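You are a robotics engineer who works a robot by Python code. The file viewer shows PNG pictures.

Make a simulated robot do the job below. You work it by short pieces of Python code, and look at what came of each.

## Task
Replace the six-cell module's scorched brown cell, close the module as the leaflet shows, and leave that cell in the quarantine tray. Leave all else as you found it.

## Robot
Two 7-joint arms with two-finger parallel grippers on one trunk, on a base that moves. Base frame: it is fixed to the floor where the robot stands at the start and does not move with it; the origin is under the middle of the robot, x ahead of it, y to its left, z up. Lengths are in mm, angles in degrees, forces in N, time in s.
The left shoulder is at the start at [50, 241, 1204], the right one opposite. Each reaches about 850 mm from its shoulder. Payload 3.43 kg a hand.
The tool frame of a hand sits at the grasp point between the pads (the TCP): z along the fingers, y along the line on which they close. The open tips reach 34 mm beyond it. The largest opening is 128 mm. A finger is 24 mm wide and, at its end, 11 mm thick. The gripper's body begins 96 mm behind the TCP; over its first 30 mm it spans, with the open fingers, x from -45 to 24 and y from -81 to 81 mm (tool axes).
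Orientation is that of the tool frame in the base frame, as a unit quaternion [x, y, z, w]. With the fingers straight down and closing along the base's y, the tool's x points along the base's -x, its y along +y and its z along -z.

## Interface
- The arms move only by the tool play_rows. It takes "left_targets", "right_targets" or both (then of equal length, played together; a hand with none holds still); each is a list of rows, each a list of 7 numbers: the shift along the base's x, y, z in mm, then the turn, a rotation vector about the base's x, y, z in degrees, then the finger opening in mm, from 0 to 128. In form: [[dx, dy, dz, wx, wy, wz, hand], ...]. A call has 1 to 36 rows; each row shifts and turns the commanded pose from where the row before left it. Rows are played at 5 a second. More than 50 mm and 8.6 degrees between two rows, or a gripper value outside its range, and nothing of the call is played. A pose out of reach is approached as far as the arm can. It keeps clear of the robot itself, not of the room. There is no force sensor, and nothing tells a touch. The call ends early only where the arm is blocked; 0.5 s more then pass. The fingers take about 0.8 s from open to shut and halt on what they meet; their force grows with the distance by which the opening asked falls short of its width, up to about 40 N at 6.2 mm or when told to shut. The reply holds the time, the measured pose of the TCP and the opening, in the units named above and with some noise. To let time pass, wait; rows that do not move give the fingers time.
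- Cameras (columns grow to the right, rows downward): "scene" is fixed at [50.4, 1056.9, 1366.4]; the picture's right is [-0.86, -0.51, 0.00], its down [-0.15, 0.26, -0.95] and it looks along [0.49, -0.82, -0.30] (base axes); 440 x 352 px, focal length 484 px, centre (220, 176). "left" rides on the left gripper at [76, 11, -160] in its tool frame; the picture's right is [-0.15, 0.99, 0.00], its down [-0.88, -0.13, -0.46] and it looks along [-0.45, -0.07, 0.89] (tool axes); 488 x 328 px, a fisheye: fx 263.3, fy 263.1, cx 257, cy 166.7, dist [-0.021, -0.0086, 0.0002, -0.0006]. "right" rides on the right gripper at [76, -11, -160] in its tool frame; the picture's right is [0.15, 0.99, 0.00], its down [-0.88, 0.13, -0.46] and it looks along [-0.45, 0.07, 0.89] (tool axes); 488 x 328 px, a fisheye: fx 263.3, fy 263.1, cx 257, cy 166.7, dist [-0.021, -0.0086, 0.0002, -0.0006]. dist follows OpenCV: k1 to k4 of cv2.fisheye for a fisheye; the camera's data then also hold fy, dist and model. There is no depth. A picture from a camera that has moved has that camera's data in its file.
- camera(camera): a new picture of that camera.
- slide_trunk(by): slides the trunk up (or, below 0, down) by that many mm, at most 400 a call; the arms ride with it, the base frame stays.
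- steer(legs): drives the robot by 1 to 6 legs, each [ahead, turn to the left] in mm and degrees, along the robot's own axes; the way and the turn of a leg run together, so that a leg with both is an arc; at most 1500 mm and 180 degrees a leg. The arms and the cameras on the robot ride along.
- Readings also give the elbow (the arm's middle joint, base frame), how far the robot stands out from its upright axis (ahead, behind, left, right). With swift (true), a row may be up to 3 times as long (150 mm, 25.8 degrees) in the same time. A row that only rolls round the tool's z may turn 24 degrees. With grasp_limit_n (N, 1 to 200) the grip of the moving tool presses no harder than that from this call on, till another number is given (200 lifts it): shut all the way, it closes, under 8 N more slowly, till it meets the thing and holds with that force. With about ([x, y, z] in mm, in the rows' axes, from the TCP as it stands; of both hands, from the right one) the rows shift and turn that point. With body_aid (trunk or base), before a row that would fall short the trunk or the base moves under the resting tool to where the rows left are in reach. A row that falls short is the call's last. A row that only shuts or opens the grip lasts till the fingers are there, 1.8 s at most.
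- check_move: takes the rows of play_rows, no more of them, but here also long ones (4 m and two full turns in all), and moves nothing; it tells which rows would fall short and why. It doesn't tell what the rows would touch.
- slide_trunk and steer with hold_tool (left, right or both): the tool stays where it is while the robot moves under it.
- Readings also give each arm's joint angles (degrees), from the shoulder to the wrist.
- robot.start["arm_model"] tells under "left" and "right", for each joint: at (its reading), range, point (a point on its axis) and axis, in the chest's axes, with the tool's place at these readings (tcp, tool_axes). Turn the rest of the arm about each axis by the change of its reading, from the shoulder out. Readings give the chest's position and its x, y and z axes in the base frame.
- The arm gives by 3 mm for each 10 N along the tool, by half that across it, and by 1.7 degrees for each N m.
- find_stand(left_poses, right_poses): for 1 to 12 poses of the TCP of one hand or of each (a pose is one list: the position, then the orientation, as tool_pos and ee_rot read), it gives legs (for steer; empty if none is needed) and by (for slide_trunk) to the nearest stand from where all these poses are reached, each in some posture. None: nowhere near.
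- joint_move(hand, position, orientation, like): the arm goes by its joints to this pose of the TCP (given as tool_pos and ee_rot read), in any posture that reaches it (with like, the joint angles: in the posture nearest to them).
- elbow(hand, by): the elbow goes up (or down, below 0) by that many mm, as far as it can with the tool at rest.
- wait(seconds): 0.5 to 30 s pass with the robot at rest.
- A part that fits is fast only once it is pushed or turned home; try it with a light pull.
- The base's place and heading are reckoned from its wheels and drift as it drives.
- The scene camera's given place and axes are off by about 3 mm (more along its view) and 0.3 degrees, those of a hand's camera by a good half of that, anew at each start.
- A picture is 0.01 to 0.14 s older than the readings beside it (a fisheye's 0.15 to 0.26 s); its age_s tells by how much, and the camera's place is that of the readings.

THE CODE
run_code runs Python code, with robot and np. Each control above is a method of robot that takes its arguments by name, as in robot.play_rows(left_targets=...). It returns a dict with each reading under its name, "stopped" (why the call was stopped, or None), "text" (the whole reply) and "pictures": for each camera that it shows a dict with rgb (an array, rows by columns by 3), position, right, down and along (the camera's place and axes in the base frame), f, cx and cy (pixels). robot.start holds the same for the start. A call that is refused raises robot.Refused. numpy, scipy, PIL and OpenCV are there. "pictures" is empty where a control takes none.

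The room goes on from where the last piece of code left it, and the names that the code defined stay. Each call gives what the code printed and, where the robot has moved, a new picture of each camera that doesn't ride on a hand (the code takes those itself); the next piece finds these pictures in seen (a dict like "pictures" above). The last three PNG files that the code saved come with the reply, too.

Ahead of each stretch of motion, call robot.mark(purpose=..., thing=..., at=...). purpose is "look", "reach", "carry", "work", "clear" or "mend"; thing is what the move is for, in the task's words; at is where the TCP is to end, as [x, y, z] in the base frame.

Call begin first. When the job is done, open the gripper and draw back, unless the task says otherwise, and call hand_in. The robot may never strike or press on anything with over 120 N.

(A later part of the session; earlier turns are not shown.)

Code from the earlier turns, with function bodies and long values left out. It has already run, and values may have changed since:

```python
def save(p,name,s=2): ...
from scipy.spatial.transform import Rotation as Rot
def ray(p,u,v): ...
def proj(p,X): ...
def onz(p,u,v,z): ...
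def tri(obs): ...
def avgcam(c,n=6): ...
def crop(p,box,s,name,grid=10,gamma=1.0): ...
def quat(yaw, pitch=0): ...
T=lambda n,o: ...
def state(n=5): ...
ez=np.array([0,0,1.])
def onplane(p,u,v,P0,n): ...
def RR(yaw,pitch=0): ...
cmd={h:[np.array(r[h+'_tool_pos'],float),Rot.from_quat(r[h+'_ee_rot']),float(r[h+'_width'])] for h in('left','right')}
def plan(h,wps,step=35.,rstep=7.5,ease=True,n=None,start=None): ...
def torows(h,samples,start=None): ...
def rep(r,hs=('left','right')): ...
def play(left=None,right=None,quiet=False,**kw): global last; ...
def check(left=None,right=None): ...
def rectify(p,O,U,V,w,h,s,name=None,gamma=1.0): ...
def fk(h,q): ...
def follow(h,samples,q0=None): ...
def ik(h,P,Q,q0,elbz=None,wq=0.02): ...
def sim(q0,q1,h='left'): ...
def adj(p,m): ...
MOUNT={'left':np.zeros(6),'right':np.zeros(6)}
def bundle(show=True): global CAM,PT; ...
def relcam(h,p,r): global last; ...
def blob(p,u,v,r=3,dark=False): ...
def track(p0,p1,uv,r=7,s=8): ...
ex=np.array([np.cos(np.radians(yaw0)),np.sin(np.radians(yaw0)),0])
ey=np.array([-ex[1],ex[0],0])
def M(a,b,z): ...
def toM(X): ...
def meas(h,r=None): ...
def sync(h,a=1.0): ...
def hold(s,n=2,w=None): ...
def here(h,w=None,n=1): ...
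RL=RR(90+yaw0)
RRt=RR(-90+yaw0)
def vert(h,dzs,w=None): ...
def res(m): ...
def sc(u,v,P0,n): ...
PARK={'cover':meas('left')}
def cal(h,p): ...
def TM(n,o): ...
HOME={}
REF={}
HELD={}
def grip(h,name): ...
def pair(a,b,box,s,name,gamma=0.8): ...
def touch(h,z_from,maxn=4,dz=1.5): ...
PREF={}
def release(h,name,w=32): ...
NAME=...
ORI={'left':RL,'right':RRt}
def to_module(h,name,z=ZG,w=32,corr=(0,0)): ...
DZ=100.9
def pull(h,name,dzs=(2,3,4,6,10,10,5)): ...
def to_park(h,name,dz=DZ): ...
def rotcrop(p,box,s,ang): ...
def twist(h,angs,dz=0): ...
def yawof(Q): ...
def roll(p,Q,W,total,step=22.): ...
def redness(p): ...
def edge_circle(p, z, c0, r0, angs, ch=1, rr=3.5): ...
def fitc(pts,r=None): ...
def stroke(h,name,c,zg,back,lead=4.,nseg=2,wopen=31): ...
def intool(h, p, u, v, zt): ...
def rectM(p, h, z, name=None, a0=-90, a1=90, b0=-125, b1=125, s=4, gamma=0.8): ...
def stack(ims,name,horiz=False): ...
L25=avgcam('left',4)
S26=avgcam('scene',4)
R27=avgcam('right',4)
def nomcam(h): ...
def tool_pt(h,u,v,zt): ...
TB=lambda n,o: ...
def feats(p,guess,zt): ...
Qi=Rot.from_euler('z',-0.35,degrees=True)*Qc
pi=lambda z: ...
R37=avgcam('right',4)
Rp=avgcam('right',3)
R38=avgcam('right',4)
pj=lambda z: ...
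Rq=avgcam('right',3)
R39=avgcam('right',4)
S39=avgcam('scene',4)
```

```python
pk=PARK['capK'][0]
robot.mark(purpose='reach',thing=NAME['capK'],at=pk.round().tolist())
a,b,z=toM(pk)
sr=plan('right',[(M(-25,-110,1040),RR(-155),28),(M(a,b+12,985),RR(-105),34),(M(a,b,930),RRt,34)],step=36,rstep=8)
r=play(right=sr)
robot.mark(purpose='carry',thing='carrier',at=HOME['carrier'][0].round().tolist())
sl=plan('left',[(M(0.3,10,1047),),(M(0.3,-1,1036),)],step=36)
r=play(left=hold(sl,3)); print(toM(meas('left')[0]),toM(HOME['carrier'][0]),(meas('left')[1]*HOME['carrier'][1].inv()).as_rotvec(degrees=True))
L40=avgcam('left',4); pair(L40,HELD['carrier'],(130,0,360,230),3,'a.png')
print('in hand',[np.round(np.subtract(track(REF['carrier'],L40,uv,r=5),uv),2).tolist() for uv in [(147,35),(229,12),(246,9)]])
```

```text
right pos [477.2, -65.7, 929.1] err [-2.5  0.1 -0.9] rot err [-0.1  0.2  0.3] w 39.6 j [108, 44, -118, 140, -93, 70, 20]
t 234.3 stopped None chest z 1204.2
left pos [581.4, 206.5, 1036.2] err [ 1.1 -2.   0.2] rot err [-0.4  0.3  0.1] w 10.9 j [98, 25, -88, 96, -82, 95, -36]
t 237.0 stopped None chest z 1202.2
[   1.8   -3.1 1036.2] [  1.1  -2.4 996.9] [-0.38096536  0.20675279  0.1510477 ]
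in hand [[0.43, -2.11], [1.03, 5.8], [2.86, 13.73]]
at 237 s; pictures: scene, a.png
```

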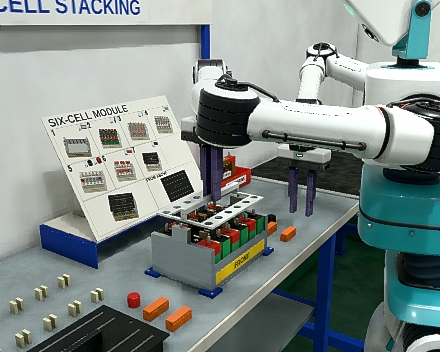

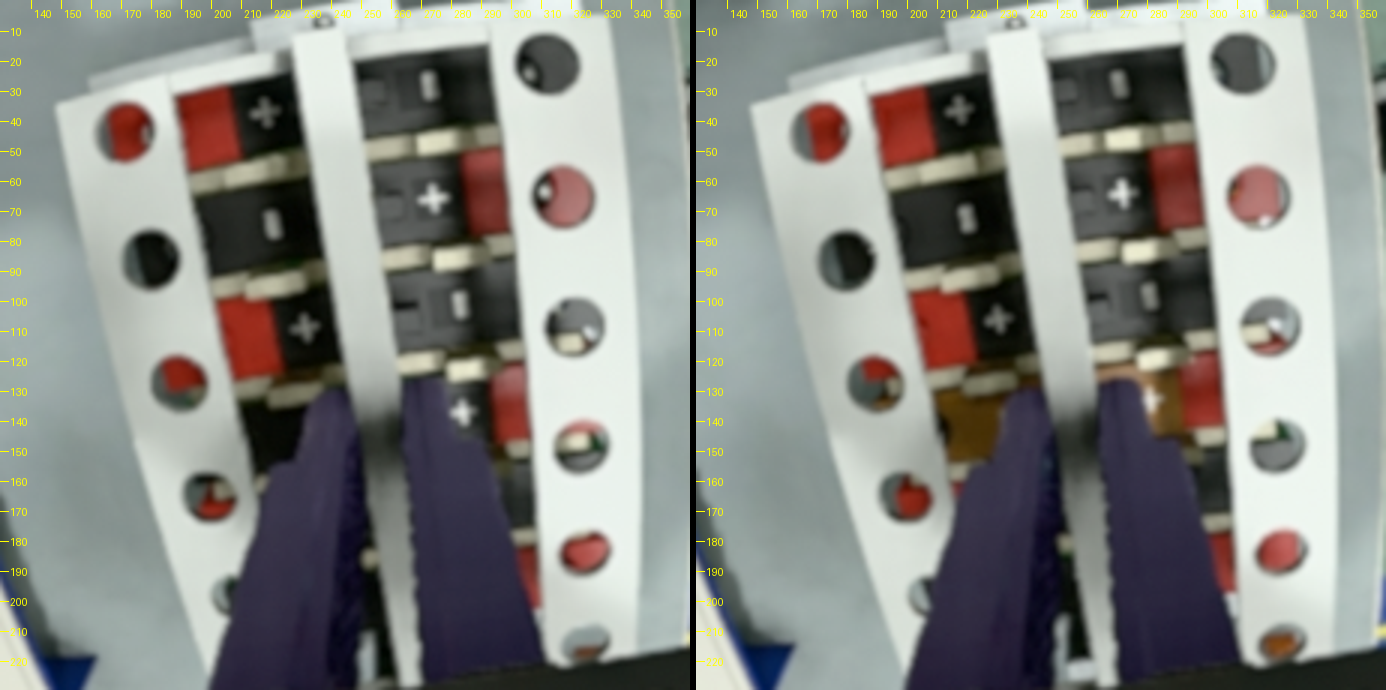

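```python
_plan=plan
def plan(h,wps,**k):
    s=_plan(h,wps,**k); w0=(k.get('start') or cmd[h])[2]; wf=s[-1][2]
    return [(P,Q,wf) for P,Q,W in s]      # the opening changes once, at the outset
def aim(h,target):
    """command that should bring the measured pose to target, from the present error"""
    P_,Q_=meas(h); dp=cmd[h][0]-P_; dQ=cmd[h][1]*Q_.inv()
    return target[0]+dp, dQ*target[1]
robot.mark(purpose='work',thing='carrier',at=HOME['carrier'][0].round().tolist())
P1,Q1=aim('left',HOME['carrier']); zh=HOME['carrier'][0][2]; print(toM(P1))
at=lambda z: (np.array([P1[0],P1[1],z]),Q1,0)
ok=True
for zs in ((1032,1028,1024,1020),(1015,1011,1007,1003,1001)):
    r=play(left=[at(z) for z in zs]); e=meas('left')[0][2]-cmd['left'][0][2]; print(toM(meas('left')[0]),e,(meas('left')[1]*HOME['carrier'][1].inv()).as_rotvec(degrees=True).round(2))
    if e>1.8: ok=False; break
if ok:
    r=play(left=[at(z) for z in (998,995,992,989,989,989)]); print(toM(meas('left')[0]))
L41=avgcam('left',4); pair(L41,REF['carrier'],(130,0,360,230),3,'a.png')
S41=avgcam('scene',4); crop(S41,(140,185,280,275),9,'b.png')
```

```text
[ -0.4  -0.3 996.7]
left pos [580.3, 207.1, 1022.1] err [ 0.6 -2.1  2.1] rot err [1.1 0.  0.2] w 10.9 j [98, 25, -89, 97, -84, 94, -35]
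t 238.1 stopped None chest z 1203.5
[   0.2   -2.3 1023.7] 3.651239702909834 [ 1.49 -0.25  0.16]
at 238 s; pictures: scene, a.png, b.png
```

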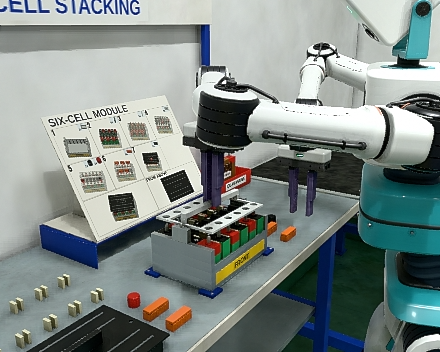

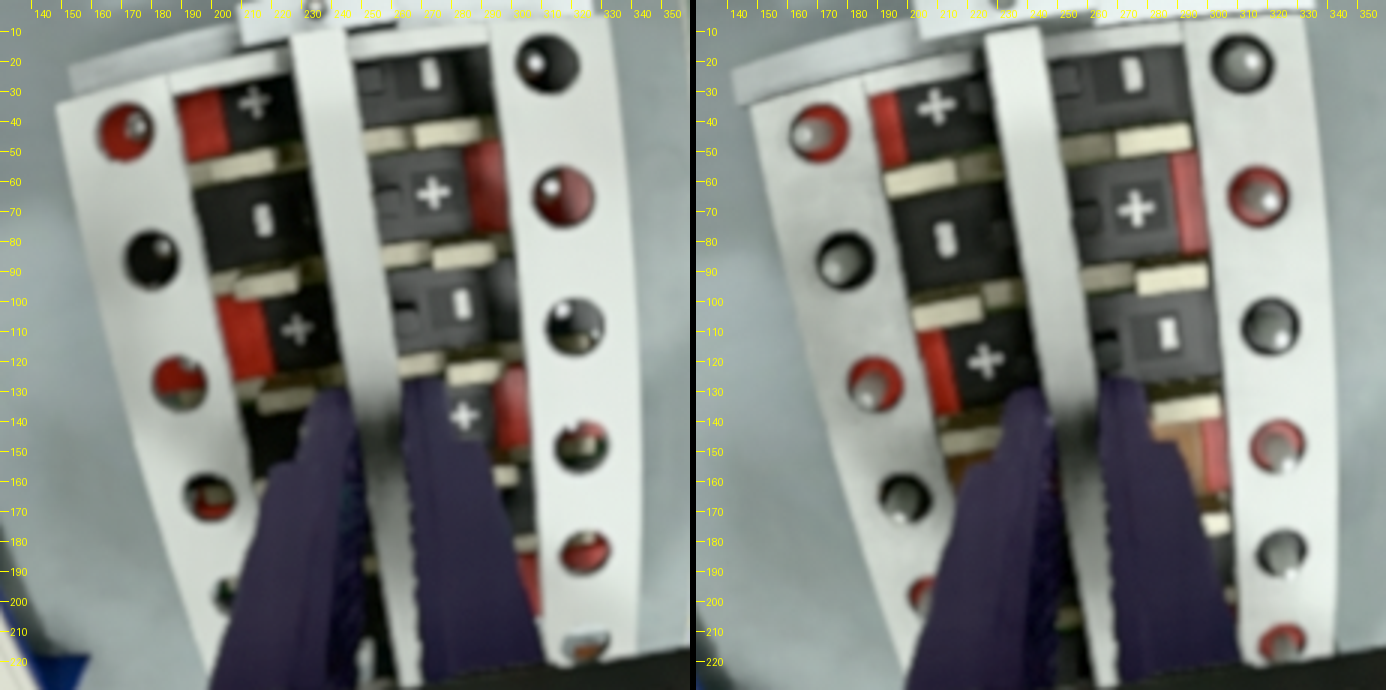

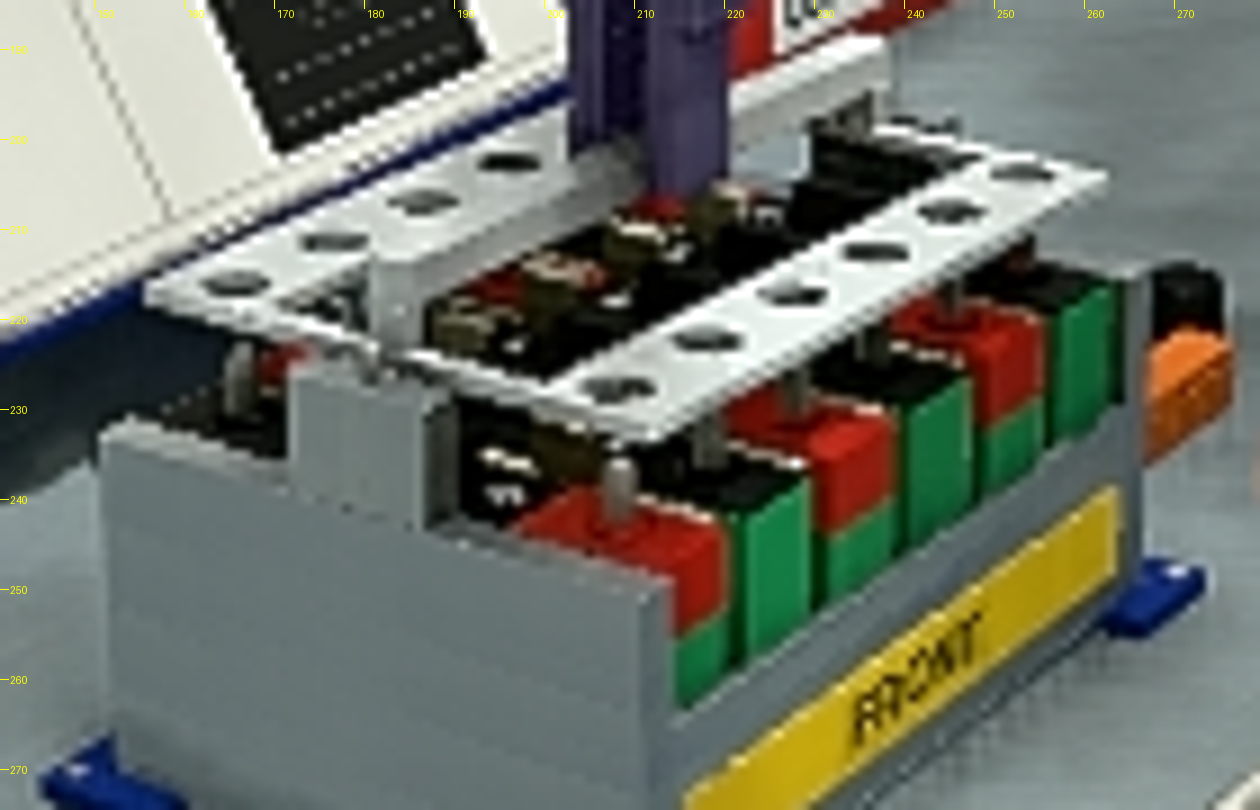

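```python
robot.mark(purpose='mend',thing='carrier',at=HOME['carrier'][0].round().tolist())
Q1=Rot.from_rotvec([0.15,-0.15,-0.1],degrees=True)*RL
r=play(left=[(M(0,-0.8,1026),Q1,0),(M(0.1,-1.6,1029),Q1,0),(M(0.1,-1.6,1029),Q1,0),(M(0.1,-1.6,1029),Q1,0)])
print(toM(meas('left')[0]),(meas('left')[1]*HOME['carrier'][1].inv()).as_rotvec(degrees=True).round(2))
L42=avgcam('left',4)
# module marks seen by the left camera, in the hand's frame, against the seated reference
def marks_tool(p,guess,zt):
    return np.array([tool_pt('left',*blob(p,u,v,6),zt) for u,v in guess])
gref=[(210,35),(275,24),(213,79),(277,69),(226,119),(287,110)]
ref=marks_tool(REF['carrier'],gref,996.9-948)
def predict(zt): return proj(adj(nomcam('left'),MOUNT['left']),np.c_[ref[:,:2],np.full(len(ref),zt)])
for p,z in ((HELD['carrier'],1044.7),(L40,1036.2),(L42,meas('left')[0][2])):
    cur=marks_tool(p,predict(z-948),z-948); print((cur-ref)[:,:2].round(1).tolist(),(cur-ref)[:,:2].mean(0).round(2))
crop(L42,(130,0,360,230),5,'a.png')
```

```text
left pos [580.7, 207.1, 1028.0] err [ 0.6 -0.8 -1. ] rot err [-0.1  0.3  0.2] w 10.9 j [98, 25, -88, 97, -83, 94, -36]
t 239.0 stopped None chest z 1202.1
[   1.2   -2.6 1028.4] [0.01 0.1  0.17]
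[[0.3, -1.2], [0.9, -1.4], [0.3, -1.2], [0.7, -1.6], [0.1, -1.1], [0.8, -1.5]] [ 0.51 -1.32]
[[-1.3, 0.1], [-0.6, -0.3], [-1.2, 0.4], [-0.6, 0.2], [-0.8, 0.8], [-0.7, -0.2]] [-0.87  0.16]
[[-0.9, -1.0], [-1.0, -0.2], [-0.6, -0.2], [-0.6, -0.3], [-0.4, -0.8], [-0.3, -0.4]] [-0.64 -0.46]
at 239 s; pictures: scene, a.png
```

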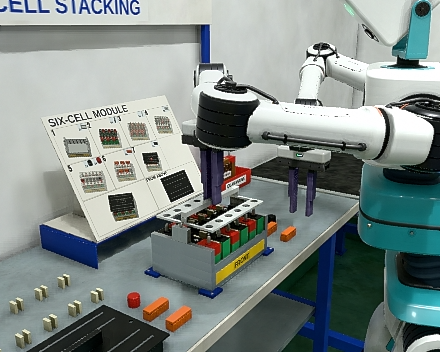

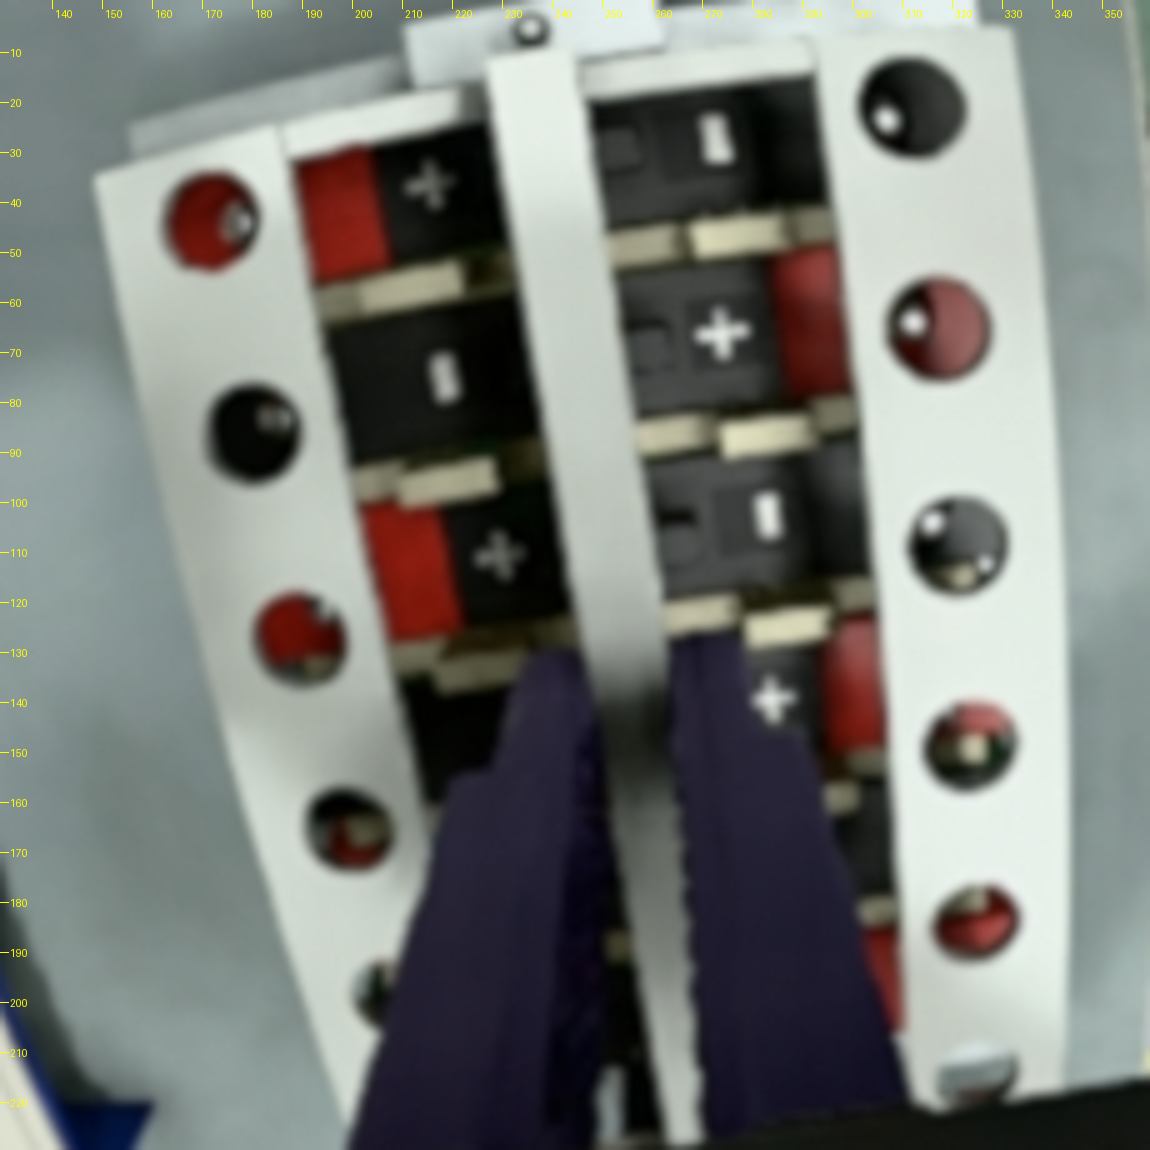

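```python
robot.mark(purpose='work',thing='carrier',at=HOME['carrier'][0].round().tolist())
at=lambda z: (M(0.2,-1.5,z),Q1,0)
ok=True
for zs in ((1026,1023,1020),(1015,1011,1007,1003,1001)):
    r=play(left=[at(z) for z in zs]); e=meas('left')[0][2]-cmd['left'][0][2]; rv=(meas('left')[1]*HOME['carrier'][1].inv()).as_rotvec(degrees=True).round(2); print(toM(meas('left')[0]),e,rv)
    if e>1.8 or np.abs(rv).max()>0.7: ok=False; break
if ok:
    r=play(left=[at(z) for z in (998,995,992,989,989,989)]); print(toM(meas('left')[0]))
L41=avgcam('left',4); pair(L41,REF['carrier'],(130,0,360,230),3,'a.png')
S41=avgcam('scene',4); crop(S41,(140,185,280,275),9,'b.png')
```

```text
left pos [581.7, 207.2, 1019.8] err [ 1.5 -0.8 -0.2] rot err [-0.1  0.3  0.2] w 10.9 j [97, 26, -89, 97, -83, 93, -35]
t 239.9 stopped None chest z 1202.2
[   1.7   -2.6 1020.1] 0.07104089590836793 [-0.    0.1   0.18]
left pos [582.1, 206.3, 1001.4] err [ 1.9 -1.7  0.4] rot err [-0.1  0.3  0.2] w 10.9 j [95, 26, -90, 97, -85, 92, -35]
t 241.2 stopped None chest z 1202.2
[   2.4   -3.2 1001.5] 0.4754505117515464 [0.   0.06 0.17]
left pos [580.7, 206.9, 996.2] err [ 0.5 -1.1  7.2] rot err [-0.6  0.1  0.4] w 10.9 j [94, 26, -90, 98, -86, 91, -36]
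t 242.5 stopped None chest z 1202.1
[  1.7  -2.6 996.4]
at 243 s; pictures: scene, a.png, b.png
```

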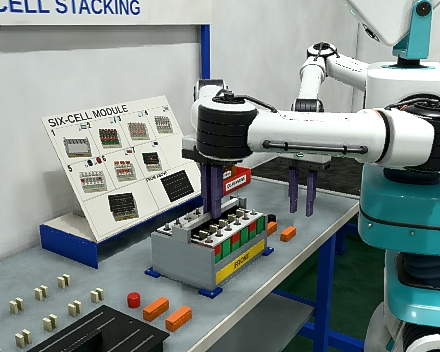

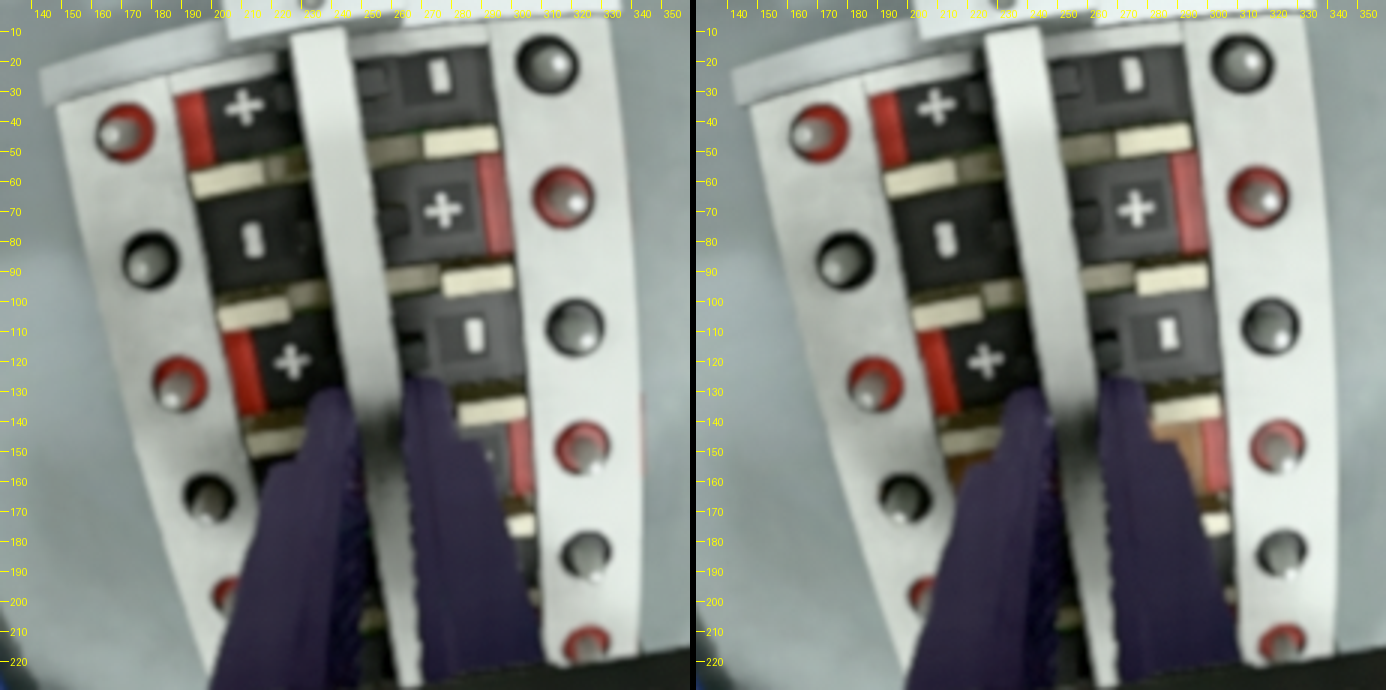

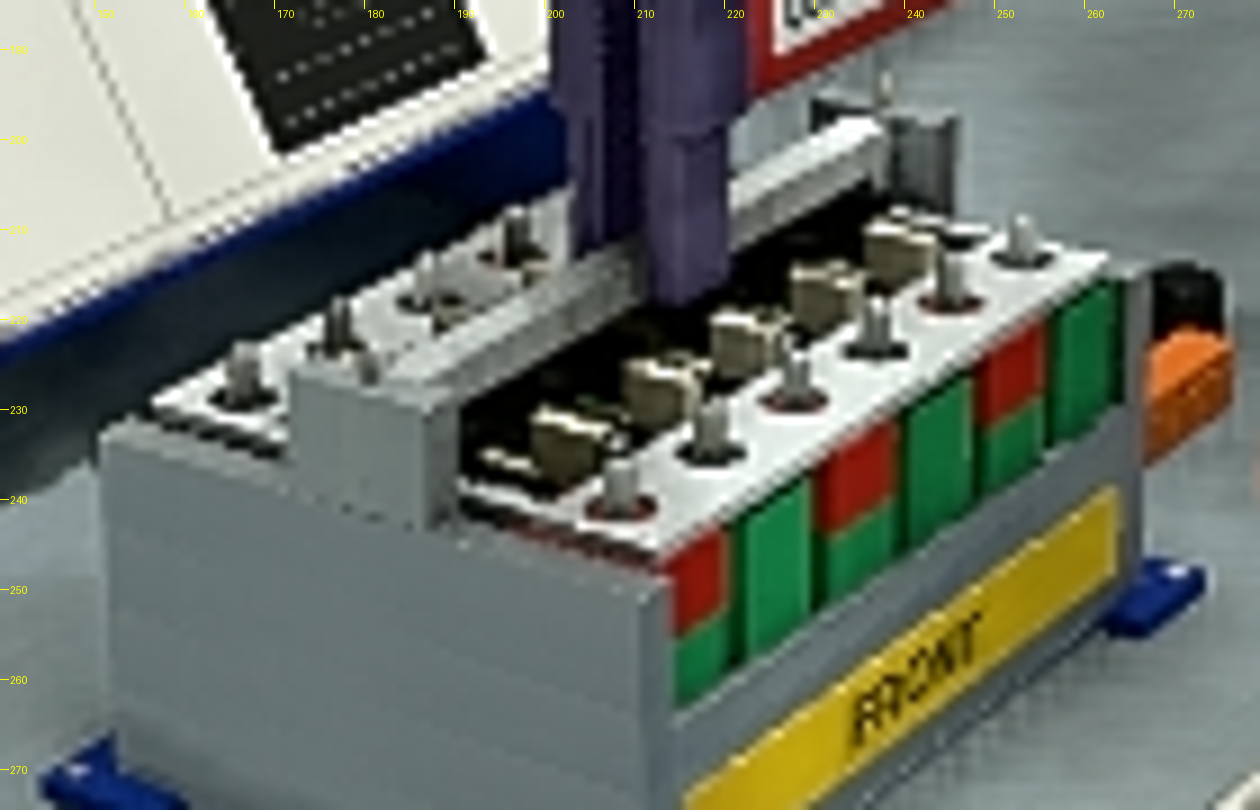

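```python
def shift(pa,pb,uvs): return [np.round(np.subtract(track(pa,pb,uv),uv),2).tolist() for uv in uvs]
at=lambda z: (M(-0.2,-1.3,z),Q1,0)
r=play(left=[at(z) for z in (994,998,999.3,999.3,999.3)]); print(toM(meas('left')[0]))
L43=avgcam('left',4); print(shift(L41,L43,gref)); print(shift(REF['carrier'],L43,gref))
```

```text
left pos [581.4, 208.0, 999.0] err [ 1.6 -0.2 -0.3] rot err [-0.2  0.1  0.2] w 10.9 j [95, 26, -90, 98, -86, 92, -35]
t 243.6 stopped None chest z 1202.7
[  1.3  -1.5 999.2]
[[0.06, -0.16], [-0.55, -0.11], [0.05, -0.75], [-0.44, -0.66], [0.12, -1.18], [-0.59, -0.96]]
[[1.31, 0.04], [0.55, 0.42], [1.07, -0.41], [0.51, -0.33], [0.96, -0.88], [0.2, -0.58]]
at 244 s; pictures: scene
```

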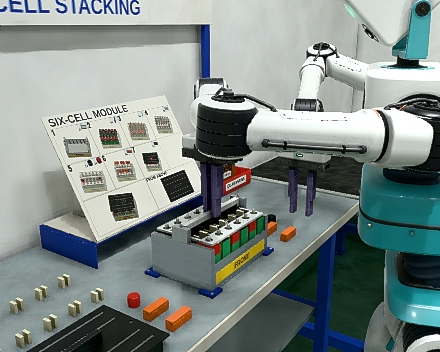

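```python
Q2=Rot.from_rotvec([0.1,0,-0.15],degrees=True)*Q1
at=lambda z: (M(-0.8,-1.4,z),Q2,0)
r=play(left=[at(z) for z in (1004,1009,1003,997,991,986,983.5,983.5)]); print(toM(meas('left')[0]))
L44=avgcam('left',4); print(shift(REF['carrier'],L44,gref))
r=play(left=[at(z) for z in (990,996,998.5,998.5,998.5)]); print(toM(meas('left')[0]))
L45=avgcam('left',4); print(shift(L44,L45,gref))
```

```text
left pos [578.8, 206.1, 999.0] err [-0.4 -2.  15.5] rot err [-0.7 -0.1  0.3] w 10.9 j [94, 26, -90, 98, -86, 91, -35]
t 245.3 stopped None chest z 1203.9
[  -1.5   -3.5 1000. ]
[[-0.78, 1.77], [-2.05, 2.01], [-0.95, 1.05], [-1.81, 1.28], [-1.09, 0.53], [-1.98, 0.88]]
left pos [580.6, 206.5, 998.7] err [ 1.4 -1.6  0.2] rot err [-0.  -0.1  0.2] w 10.9 j [94, 26, -90, 98, -86, 92, -35]
t 246.9 stopped None chest z 1202.1
[  1.3  -2.8 998.8]
[[1.31, -1.0], [1.97, -0.84], [1.49, -0.6], [1.73, -0.91], [1.5, -0.69], [1.77, -1.02]]
at 247 s; pictures: scene
```

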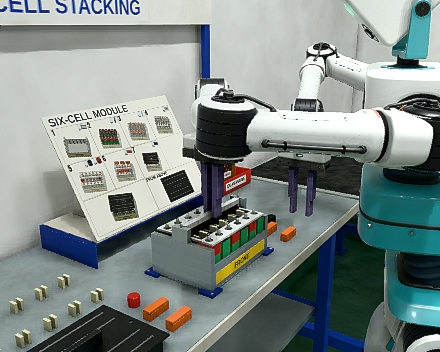

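```python
at=lambda z: (M(-0.8,-1.1,z),Q2,0)
r=play(left=[at(z) for z in (997.5,996.5,995.5,994,994)]); print(toM(meas('left')[0]))
L46=avgcam('left',4); print(shift(REF['carrier'],L46,gref))
pair(L46,REF['carrier'],(130,0,360,230),3,'a.png')
```

```text
left pos [580.3, 205.4, 996.4] err [ 1.1 -3.   2.4] rot err [-0.5 -0.1  0.3] w 10.9 j [94, 26, -90, 98, -86, 91, -35]
t 248.0 stopped None chest z 1202.2
[  0.6  -3.2 996.4]
[[-0.08, 0.4], [-0.15, 0.64], [-0.21, 0.53], [-0.29, 0.5], [-0.36, 0.39], [-0.37, 0.54]]
at 248 s; pictures: scene, a.png
```

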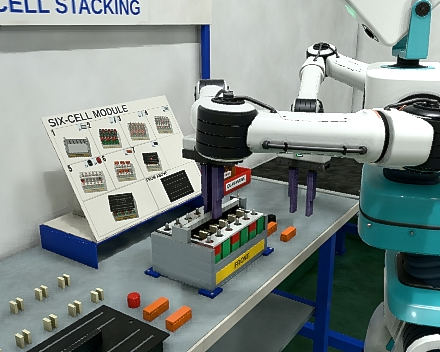

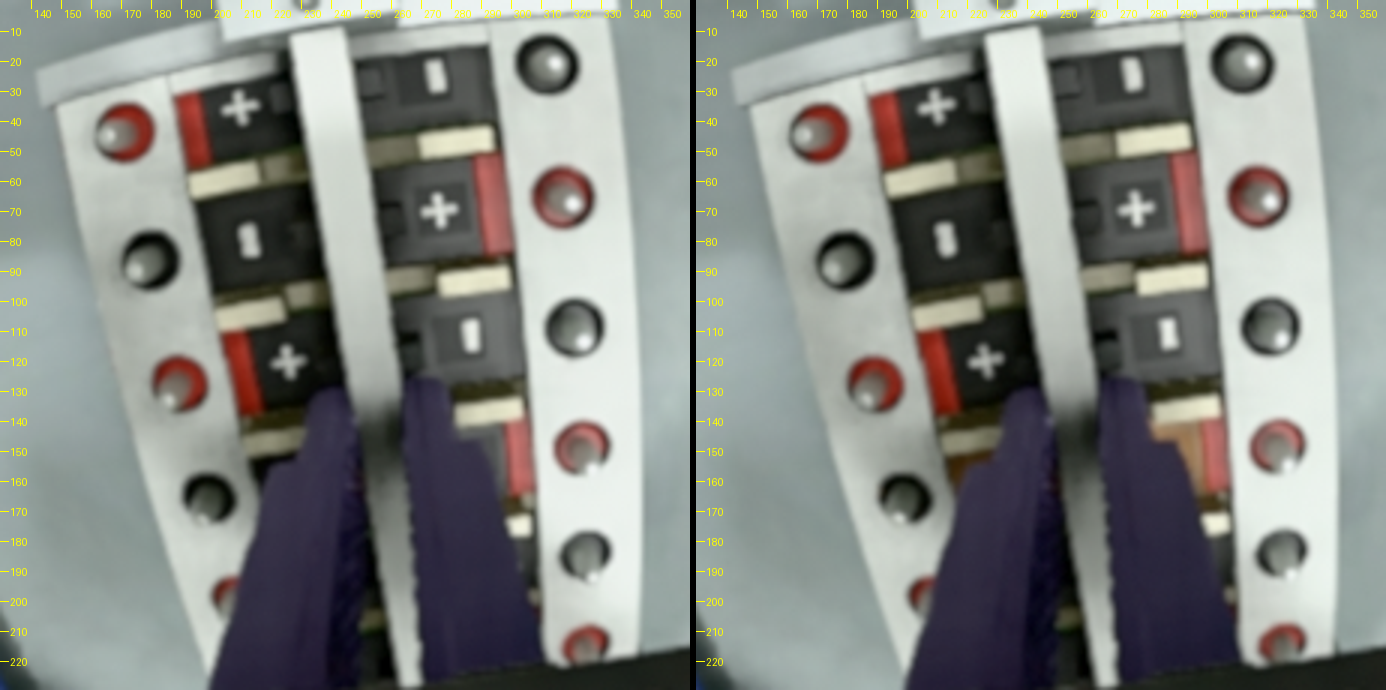

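```python
r=play(left=[at(z) for z in (990,986,983.5,983.5)]); print(toM(meas('left')[0]))
L44=avgcam('left',4); print(shift(REF['carrier'],L44,gref))
r=play(left=[at(z) for z in (989,994,997,998.2,998.2,998.2)]); print(toM(meas('left')[0]))
L45=avgcam('left',4); print(shift(L44,L45,gref))
```

```text
left pos [580.3, 205.4, 996.4] err [ 1.1 -3.  12.9] rot err [-0.5 -0.2  0.3] w 10.9 j [94, 26, -90, 98, -86, 91, -35]
t 248.9 stopped None chest z 1202.7
[  0.6  -3.3 996.5]
[[-0.11, 0.44], [-0.17, 0.63], [-0.2, 0.54], [-0.28, 0.47], [-0.33, 0.4], [-0.36, 0.51]]
left pos [580.8, 207.2, 996.7] err [ 1.6 -1.2 -1.5] rot err [-0.   0.1  0.2] w 10.9 j [94, 26, -90, 98, -86, 92, -35]
t 250.2 stopped None chest z 1201.2
[  0.9  -1.6 996.4]
[[-0.1, -0.53], [-0.18, -0.57], [-0.05, -0.81], [-0.11, -0.92], [0.2, -0.93], [-0.03, -1.08]]
at 250 s; pictures: scene
```

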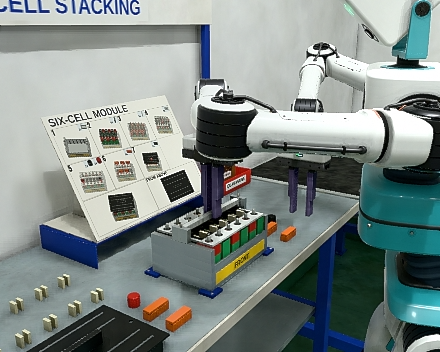

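```python
r=play(left=[at(z) for z in (996.5,995,995)]); print(toM(meas('left')[0]))
L47=avgcam('left',4); print(shift(REF['carrier'],L47,gref))
robot.mark(purpose='clear',thing='carrier',at=M(0,0,1030).round().tolist())
p=M(-0.5,-1.3,996.5)
play(left=[(p,Q2,0),(p,Q2,22),(p,Q2,22),(p,Q2,22)],quiet=True)
L48=avgcam('left',4)
holes=[(171,44),(179,86),(189,127),(312,21),(317,65),(321,108)]
d1=np.array(shift(REF['carrier'],L48,gref)).mean(0); d2=np.array(shift(REF['carrier'],L48,[(147,35),(229,12),(246,9)])); print(d1,d2)
pair(L48,L25,(130,0,360,230),3,'a.png')
```

```text
left pos [579.5, 206.3, 995.7] err [ 0.3 -2.1  0.7] rot err [-0.3 -0.3  0.2] w 10.9 j [94, 26, -90, 98, -86, 91, -35]
t 250.9 stopped None chest z 1201.3
[ -0.   -2.4 995.5]
[[-0.17, 0.38], [-0.23, 0.4], [-0.15, 0.48], [-0.29, 0.36], [-0.22, 0.24], [-0.33, 0.26]]
[-0.58333333  0.85      ] [[-0.46  0.35]
 [-0.28  0.73]
 [ 0.24  0.85]]
at 252 s; pictures: scene, a.png
```

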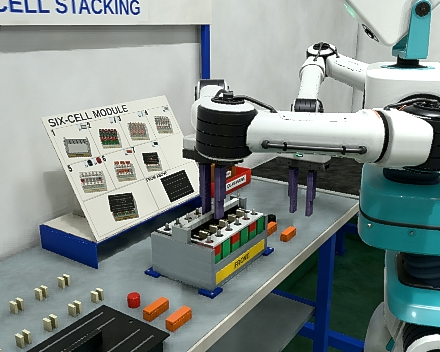

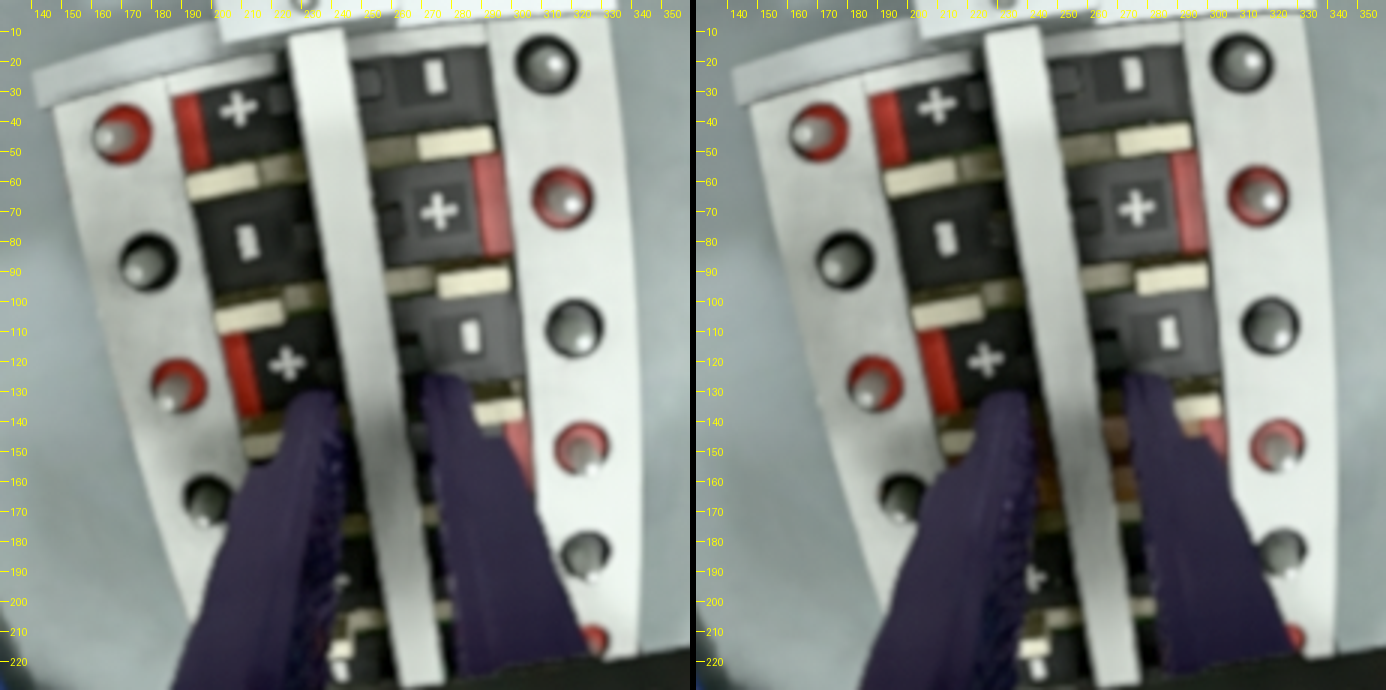

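```python
def to_parked(h,name,w=32,dz=0.,from_module=True):
    a0,b0,z0=toM(cmd[h][0]); a,b,z=toM(PARK[name][0]); z+=dz; sg=np.sign(b)
    robot.mark(purpose='reach',thing=NAME[name],at=M(a,b,z).round().tolist())
    wp=[(M(a0,b0,max(z0+20,1026)),None,cmd[h][2]),(M(a0+(a-a0)*.6,sg*150,1028),ORI[h]),(M(a,b-sg*4,960),),(M(a,b,z+22),)] if from_module else [(M(a,b,z+22),ORI[h])]
    s=plan(h,wp,step=38,rstep=8)
    # open further only once the tips are clear of the module
    s=[(P,Q,(w if P[2]>1012 or abs(toM(P)[1])>140 or i>3 or not from_module else cmd[h][2])) for i,(P,Q,W) in enumerate(s)]
    r=play(**{h:hold(s,1)},quiet=True)
    P1,Q1=aim(h,PARK[name]); P1=0.5*(P1+M(a,b,z)); P1[2]=z+1.0
    r=play(**{h:[(P1+ez*d,ORI[h],w) for d in (12,5,1,0,0,0)]},quiet=True)
    print(name,'at',toM(meas(h)[0]),'parked',toM(PARK[name][0]),r['stopped'])
    return avgcam(h,3)
p=to_parked('left','capR',w=34,dz=1.5)
pair(p,PREF['capR'],(200,90,320,200),6,'a.png')
```

```text
capR at [ 25.7 228.2 894.5] parked [ 24.2 229.3 892.3] None
at 257 s; pictures: scene, a.png
```

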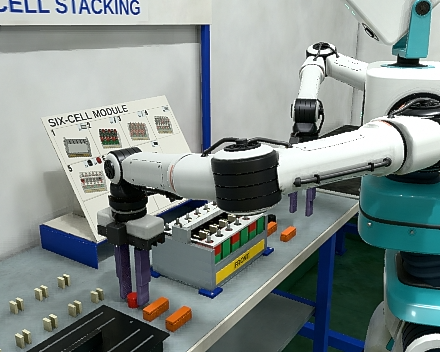

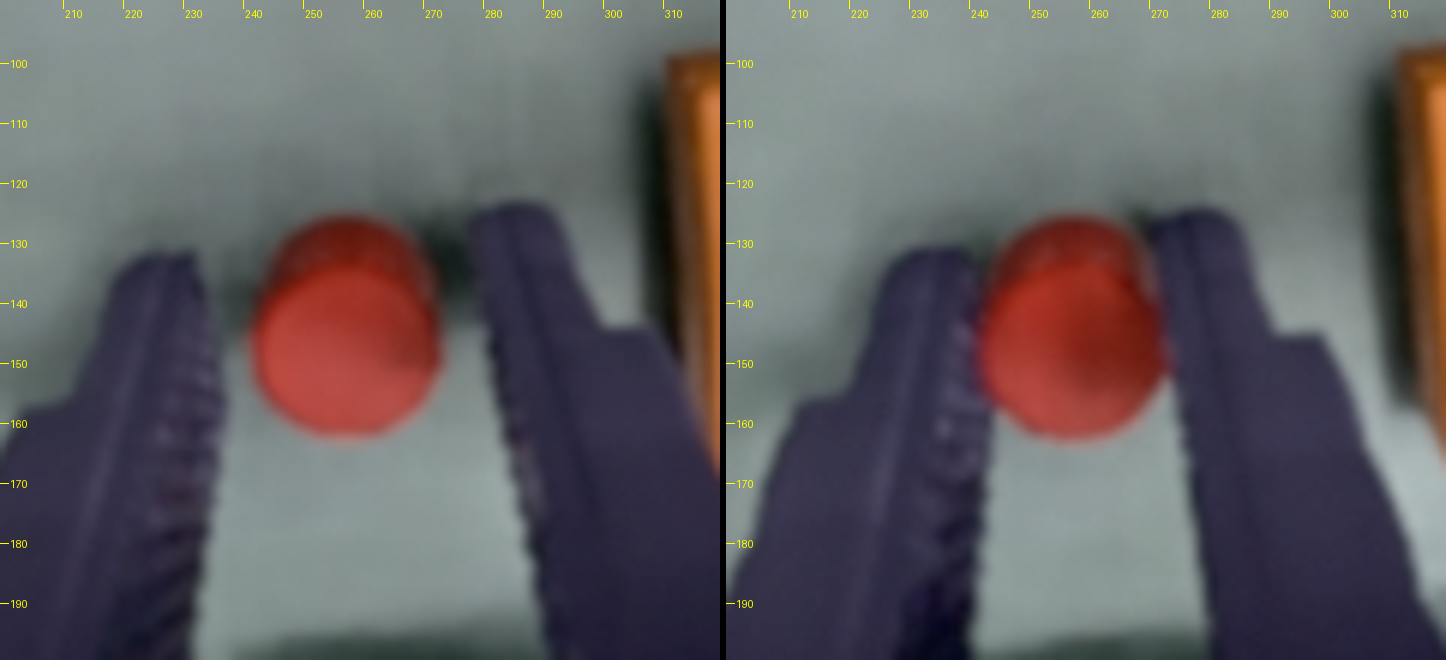

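```python
def regrip(h,name):
    r=play(**{h:here(h,0,3)},quiet=True); g=meas(h); HELD[name]=avgcam(h,3); print(name,'regripped',r[h+'_width'],toM(g[0])); return g
g=regrip('left','capR'); zseat=g[0][2]+DZ
cR=(-54.4,89.2); QS=RR(185)
robot.mark(purpose='carry',thing=NAME['capR'],at=M(*cR,zseat).round().tolist())
a,b,z=toM(cmd['left'][0])
s=plan('left',[(M(a,b,z+30),),(M(a-12,b-25,1000),RR(115)),(M(-35,125,1040),RR(165)),(M(cR[0],cR[1],1022),QS)],step=34,rstep=8.2)
check(left=s)
r=play(left=hold(s,2)); print(toM(meas('left')[0]),zseat)
L49=avgcam('left',4); crop(L49,(170,40,350,220),6,'a.png')
S49=avgcam('scene',4); crop(S49,(175,195,245,255),14,'b.png',grid=5)
```

```text
capR regripped 23.1 [ 25.7 228.2 894.5]
every row is in reach
left pos [532.5, 299.3, 1022.1] err [ 1.8 -2.3  0.1] rot err [-0.1 -0.   0.2] w 23.1 j [100, 45, -91, 110, -82, 93, 56]
t 261.6 stopped None chest z 1201.6
[ -53.6   87.5 1023. ] 995.3705943547494
at 262 s; pictures: scene, a.png, b.png
```

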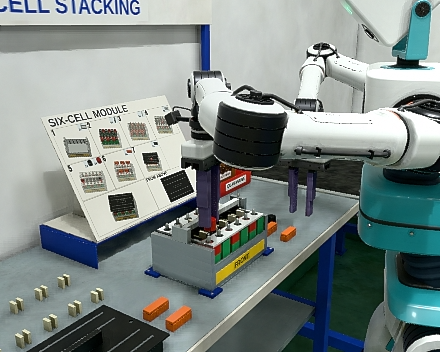

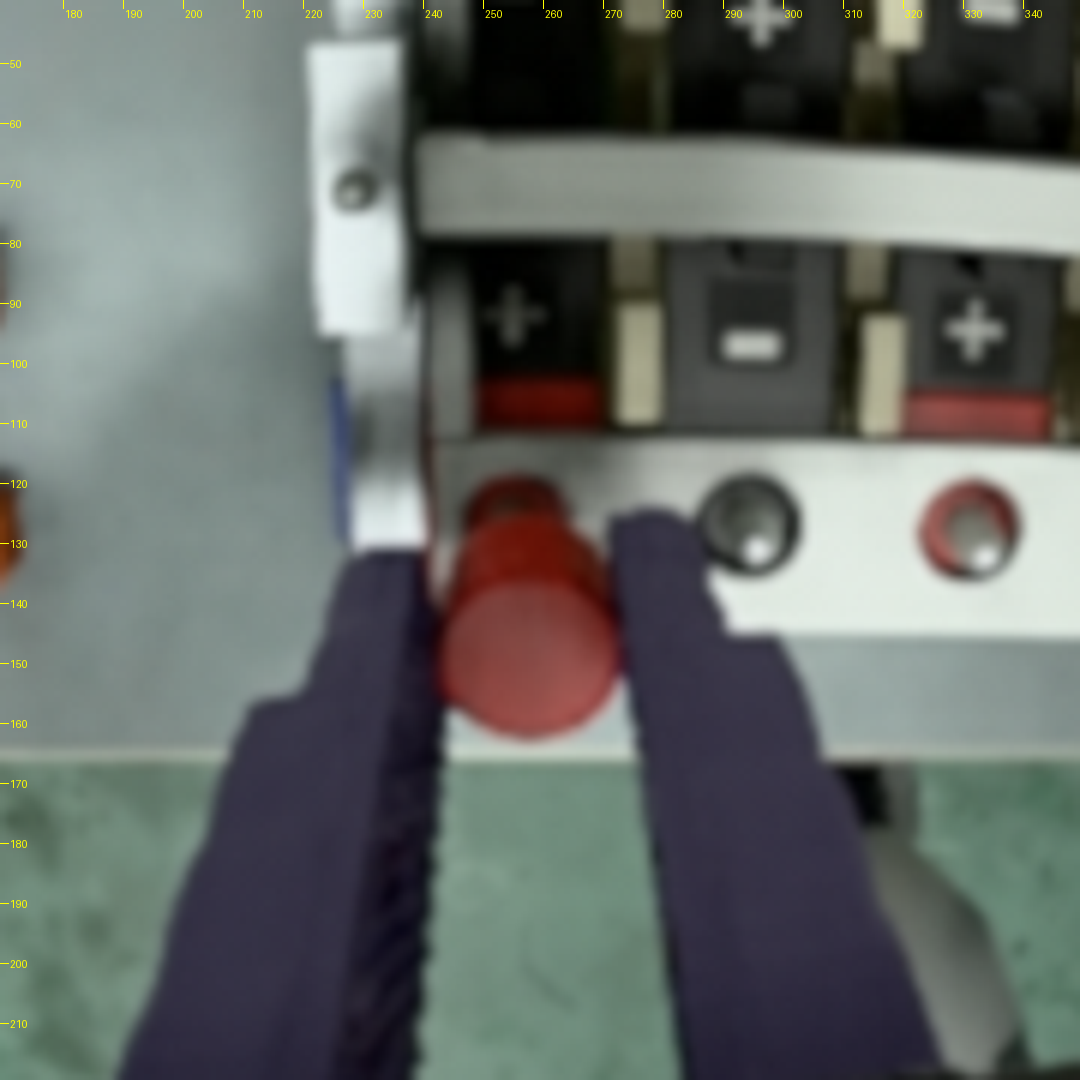

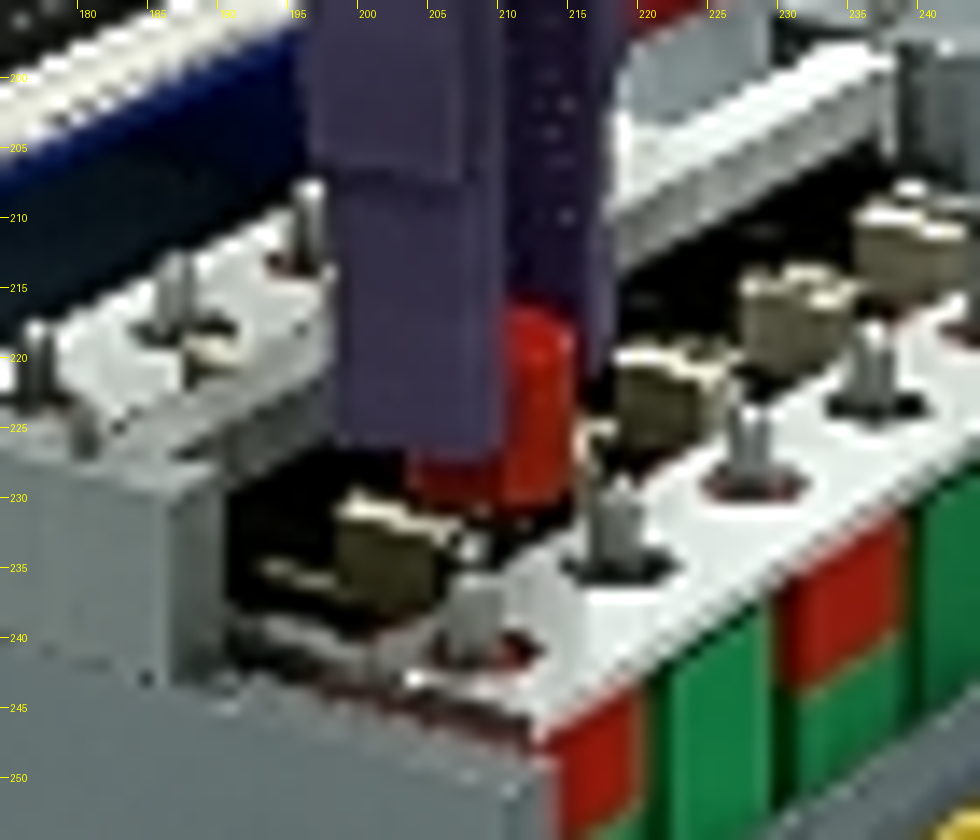

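```python
hs=np.array([tool_pt('left',u,v,70.2) for u,v in [(255.6,127),(294.3,126.8),(331.2,127.8)]]); print(hs.round(1))
cp=tool_pt('left',257.4,148.6,22.2); print(cp.round(1))
e=(hs[1]-hs[2]); e/=np.linalg.norm(e); h1=0.5*(hs[0]+hs[1]+36*e); d=h1-cp; d[2]=0
dW=cmd['left'][1].apply(d); print(d.round(2),(dW@ex).round(2),(dW@ey).round(2))
```

```text
[[ -0.8  -0.3  70.2]
 [ -5.6  35.3  70.2]
 [-11.   70.6  70.2]]
[-2.1  1.2 22.2]
[ 1.68 -1.46  0.  ] 1.46 1.69
at 262 s; pictures: none, as the robot has not moved
```

```python
robot.mark(purpose='work',thing=NAME['capR'],at=M(*cR,zseat).round().tolist())
c=toM(cmd['left'][0])[:2]+[0.9,1.5]
r=play(left=[(M(*c,z),QS,0) for z in (1018,1014,1011,1011,1011)]); print(toM(meas('left')[0]))
L50=avgcam('left',4); zt=meas('left')[0][2]-952.3
uv=proj(adj(nomcam('left'),MOUNT['left']),np.c_[hs[:,:2]-d[:2],np.full(3,zt)]); print(uv.round(1))
crop(L50,(220,90,350,180),9,'a.png',grid=5)
```

```text
left pos [533.5, 300.9, 1012.5] err [ 1.8 -2.1  1.5] rot err [-0.1 -0.   0. ] w 23.1 j [98, 45, -92, 110, -83, 92, 56]
t 262.7 stopped None chest z 1201.6
[ -52.8   89.1 1012.1]
[[257.4 132.3]
 [297.6 132.1]
 [335.7 133. ]]
at 263 s; pictures: scene, a.png
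```

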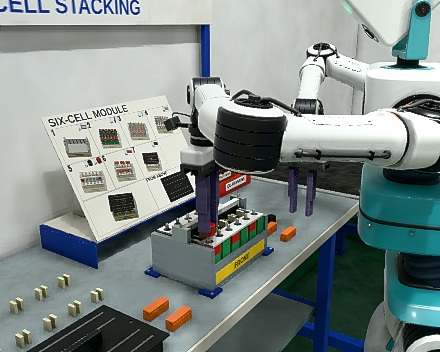

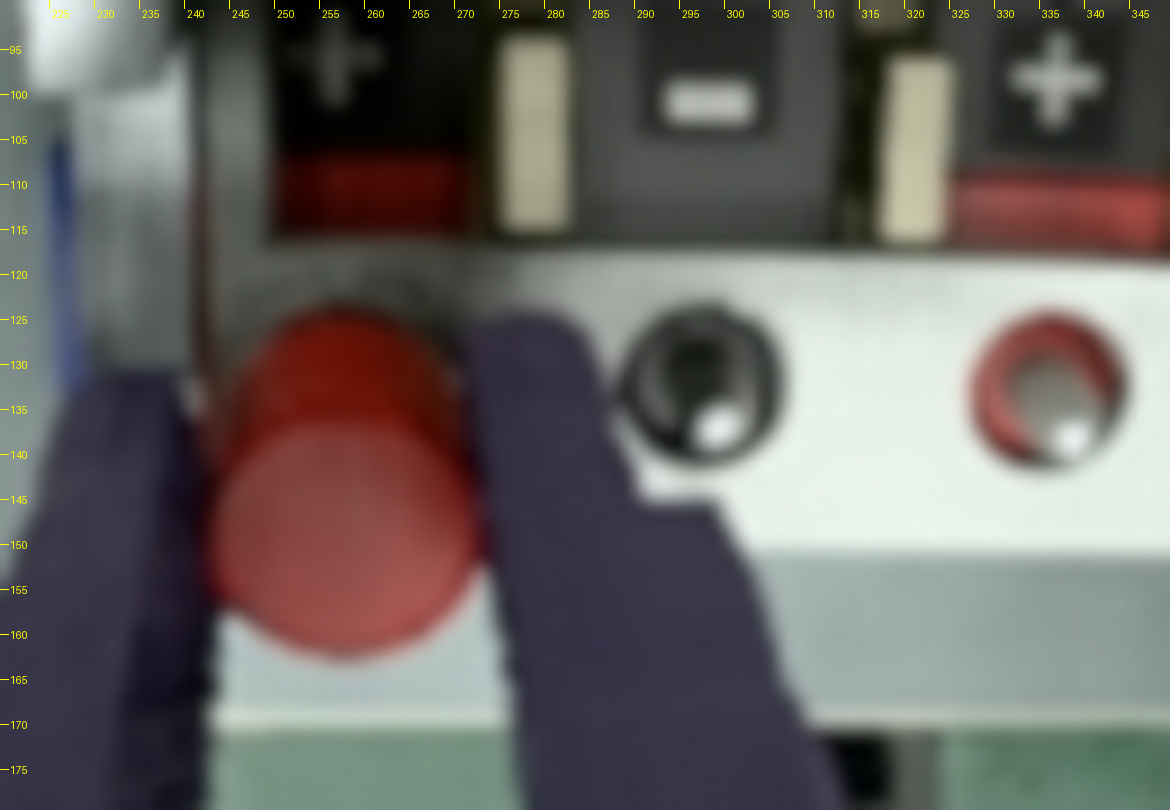

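```python
r=play(left=[(M(*c,z),QS,0) for z in (1008,1005,1002,999,996.5,995,995)]); print(toM(meas('left')[0]))
L51=avgcam('left',4); pair(L51,L50,(220,90,350,180),5,'a.png')
S51=avgcam('scene',4); crop(S51,(175,205,245,255),14,'b.png',grid=5)
```

```text
left pos [532.6, 301.5, 1000.1] err [ 0.9 -1.5  5.1] rot err [-0.  -0.   0.2] w 23.0 j [97, 45, -92, 110, -84, 91, 56]
t 264.2 stopped None chest z 1201.7
[-53.1  89.4 999.8]
at 264 s; pictures: scene, a.png, b.png
```

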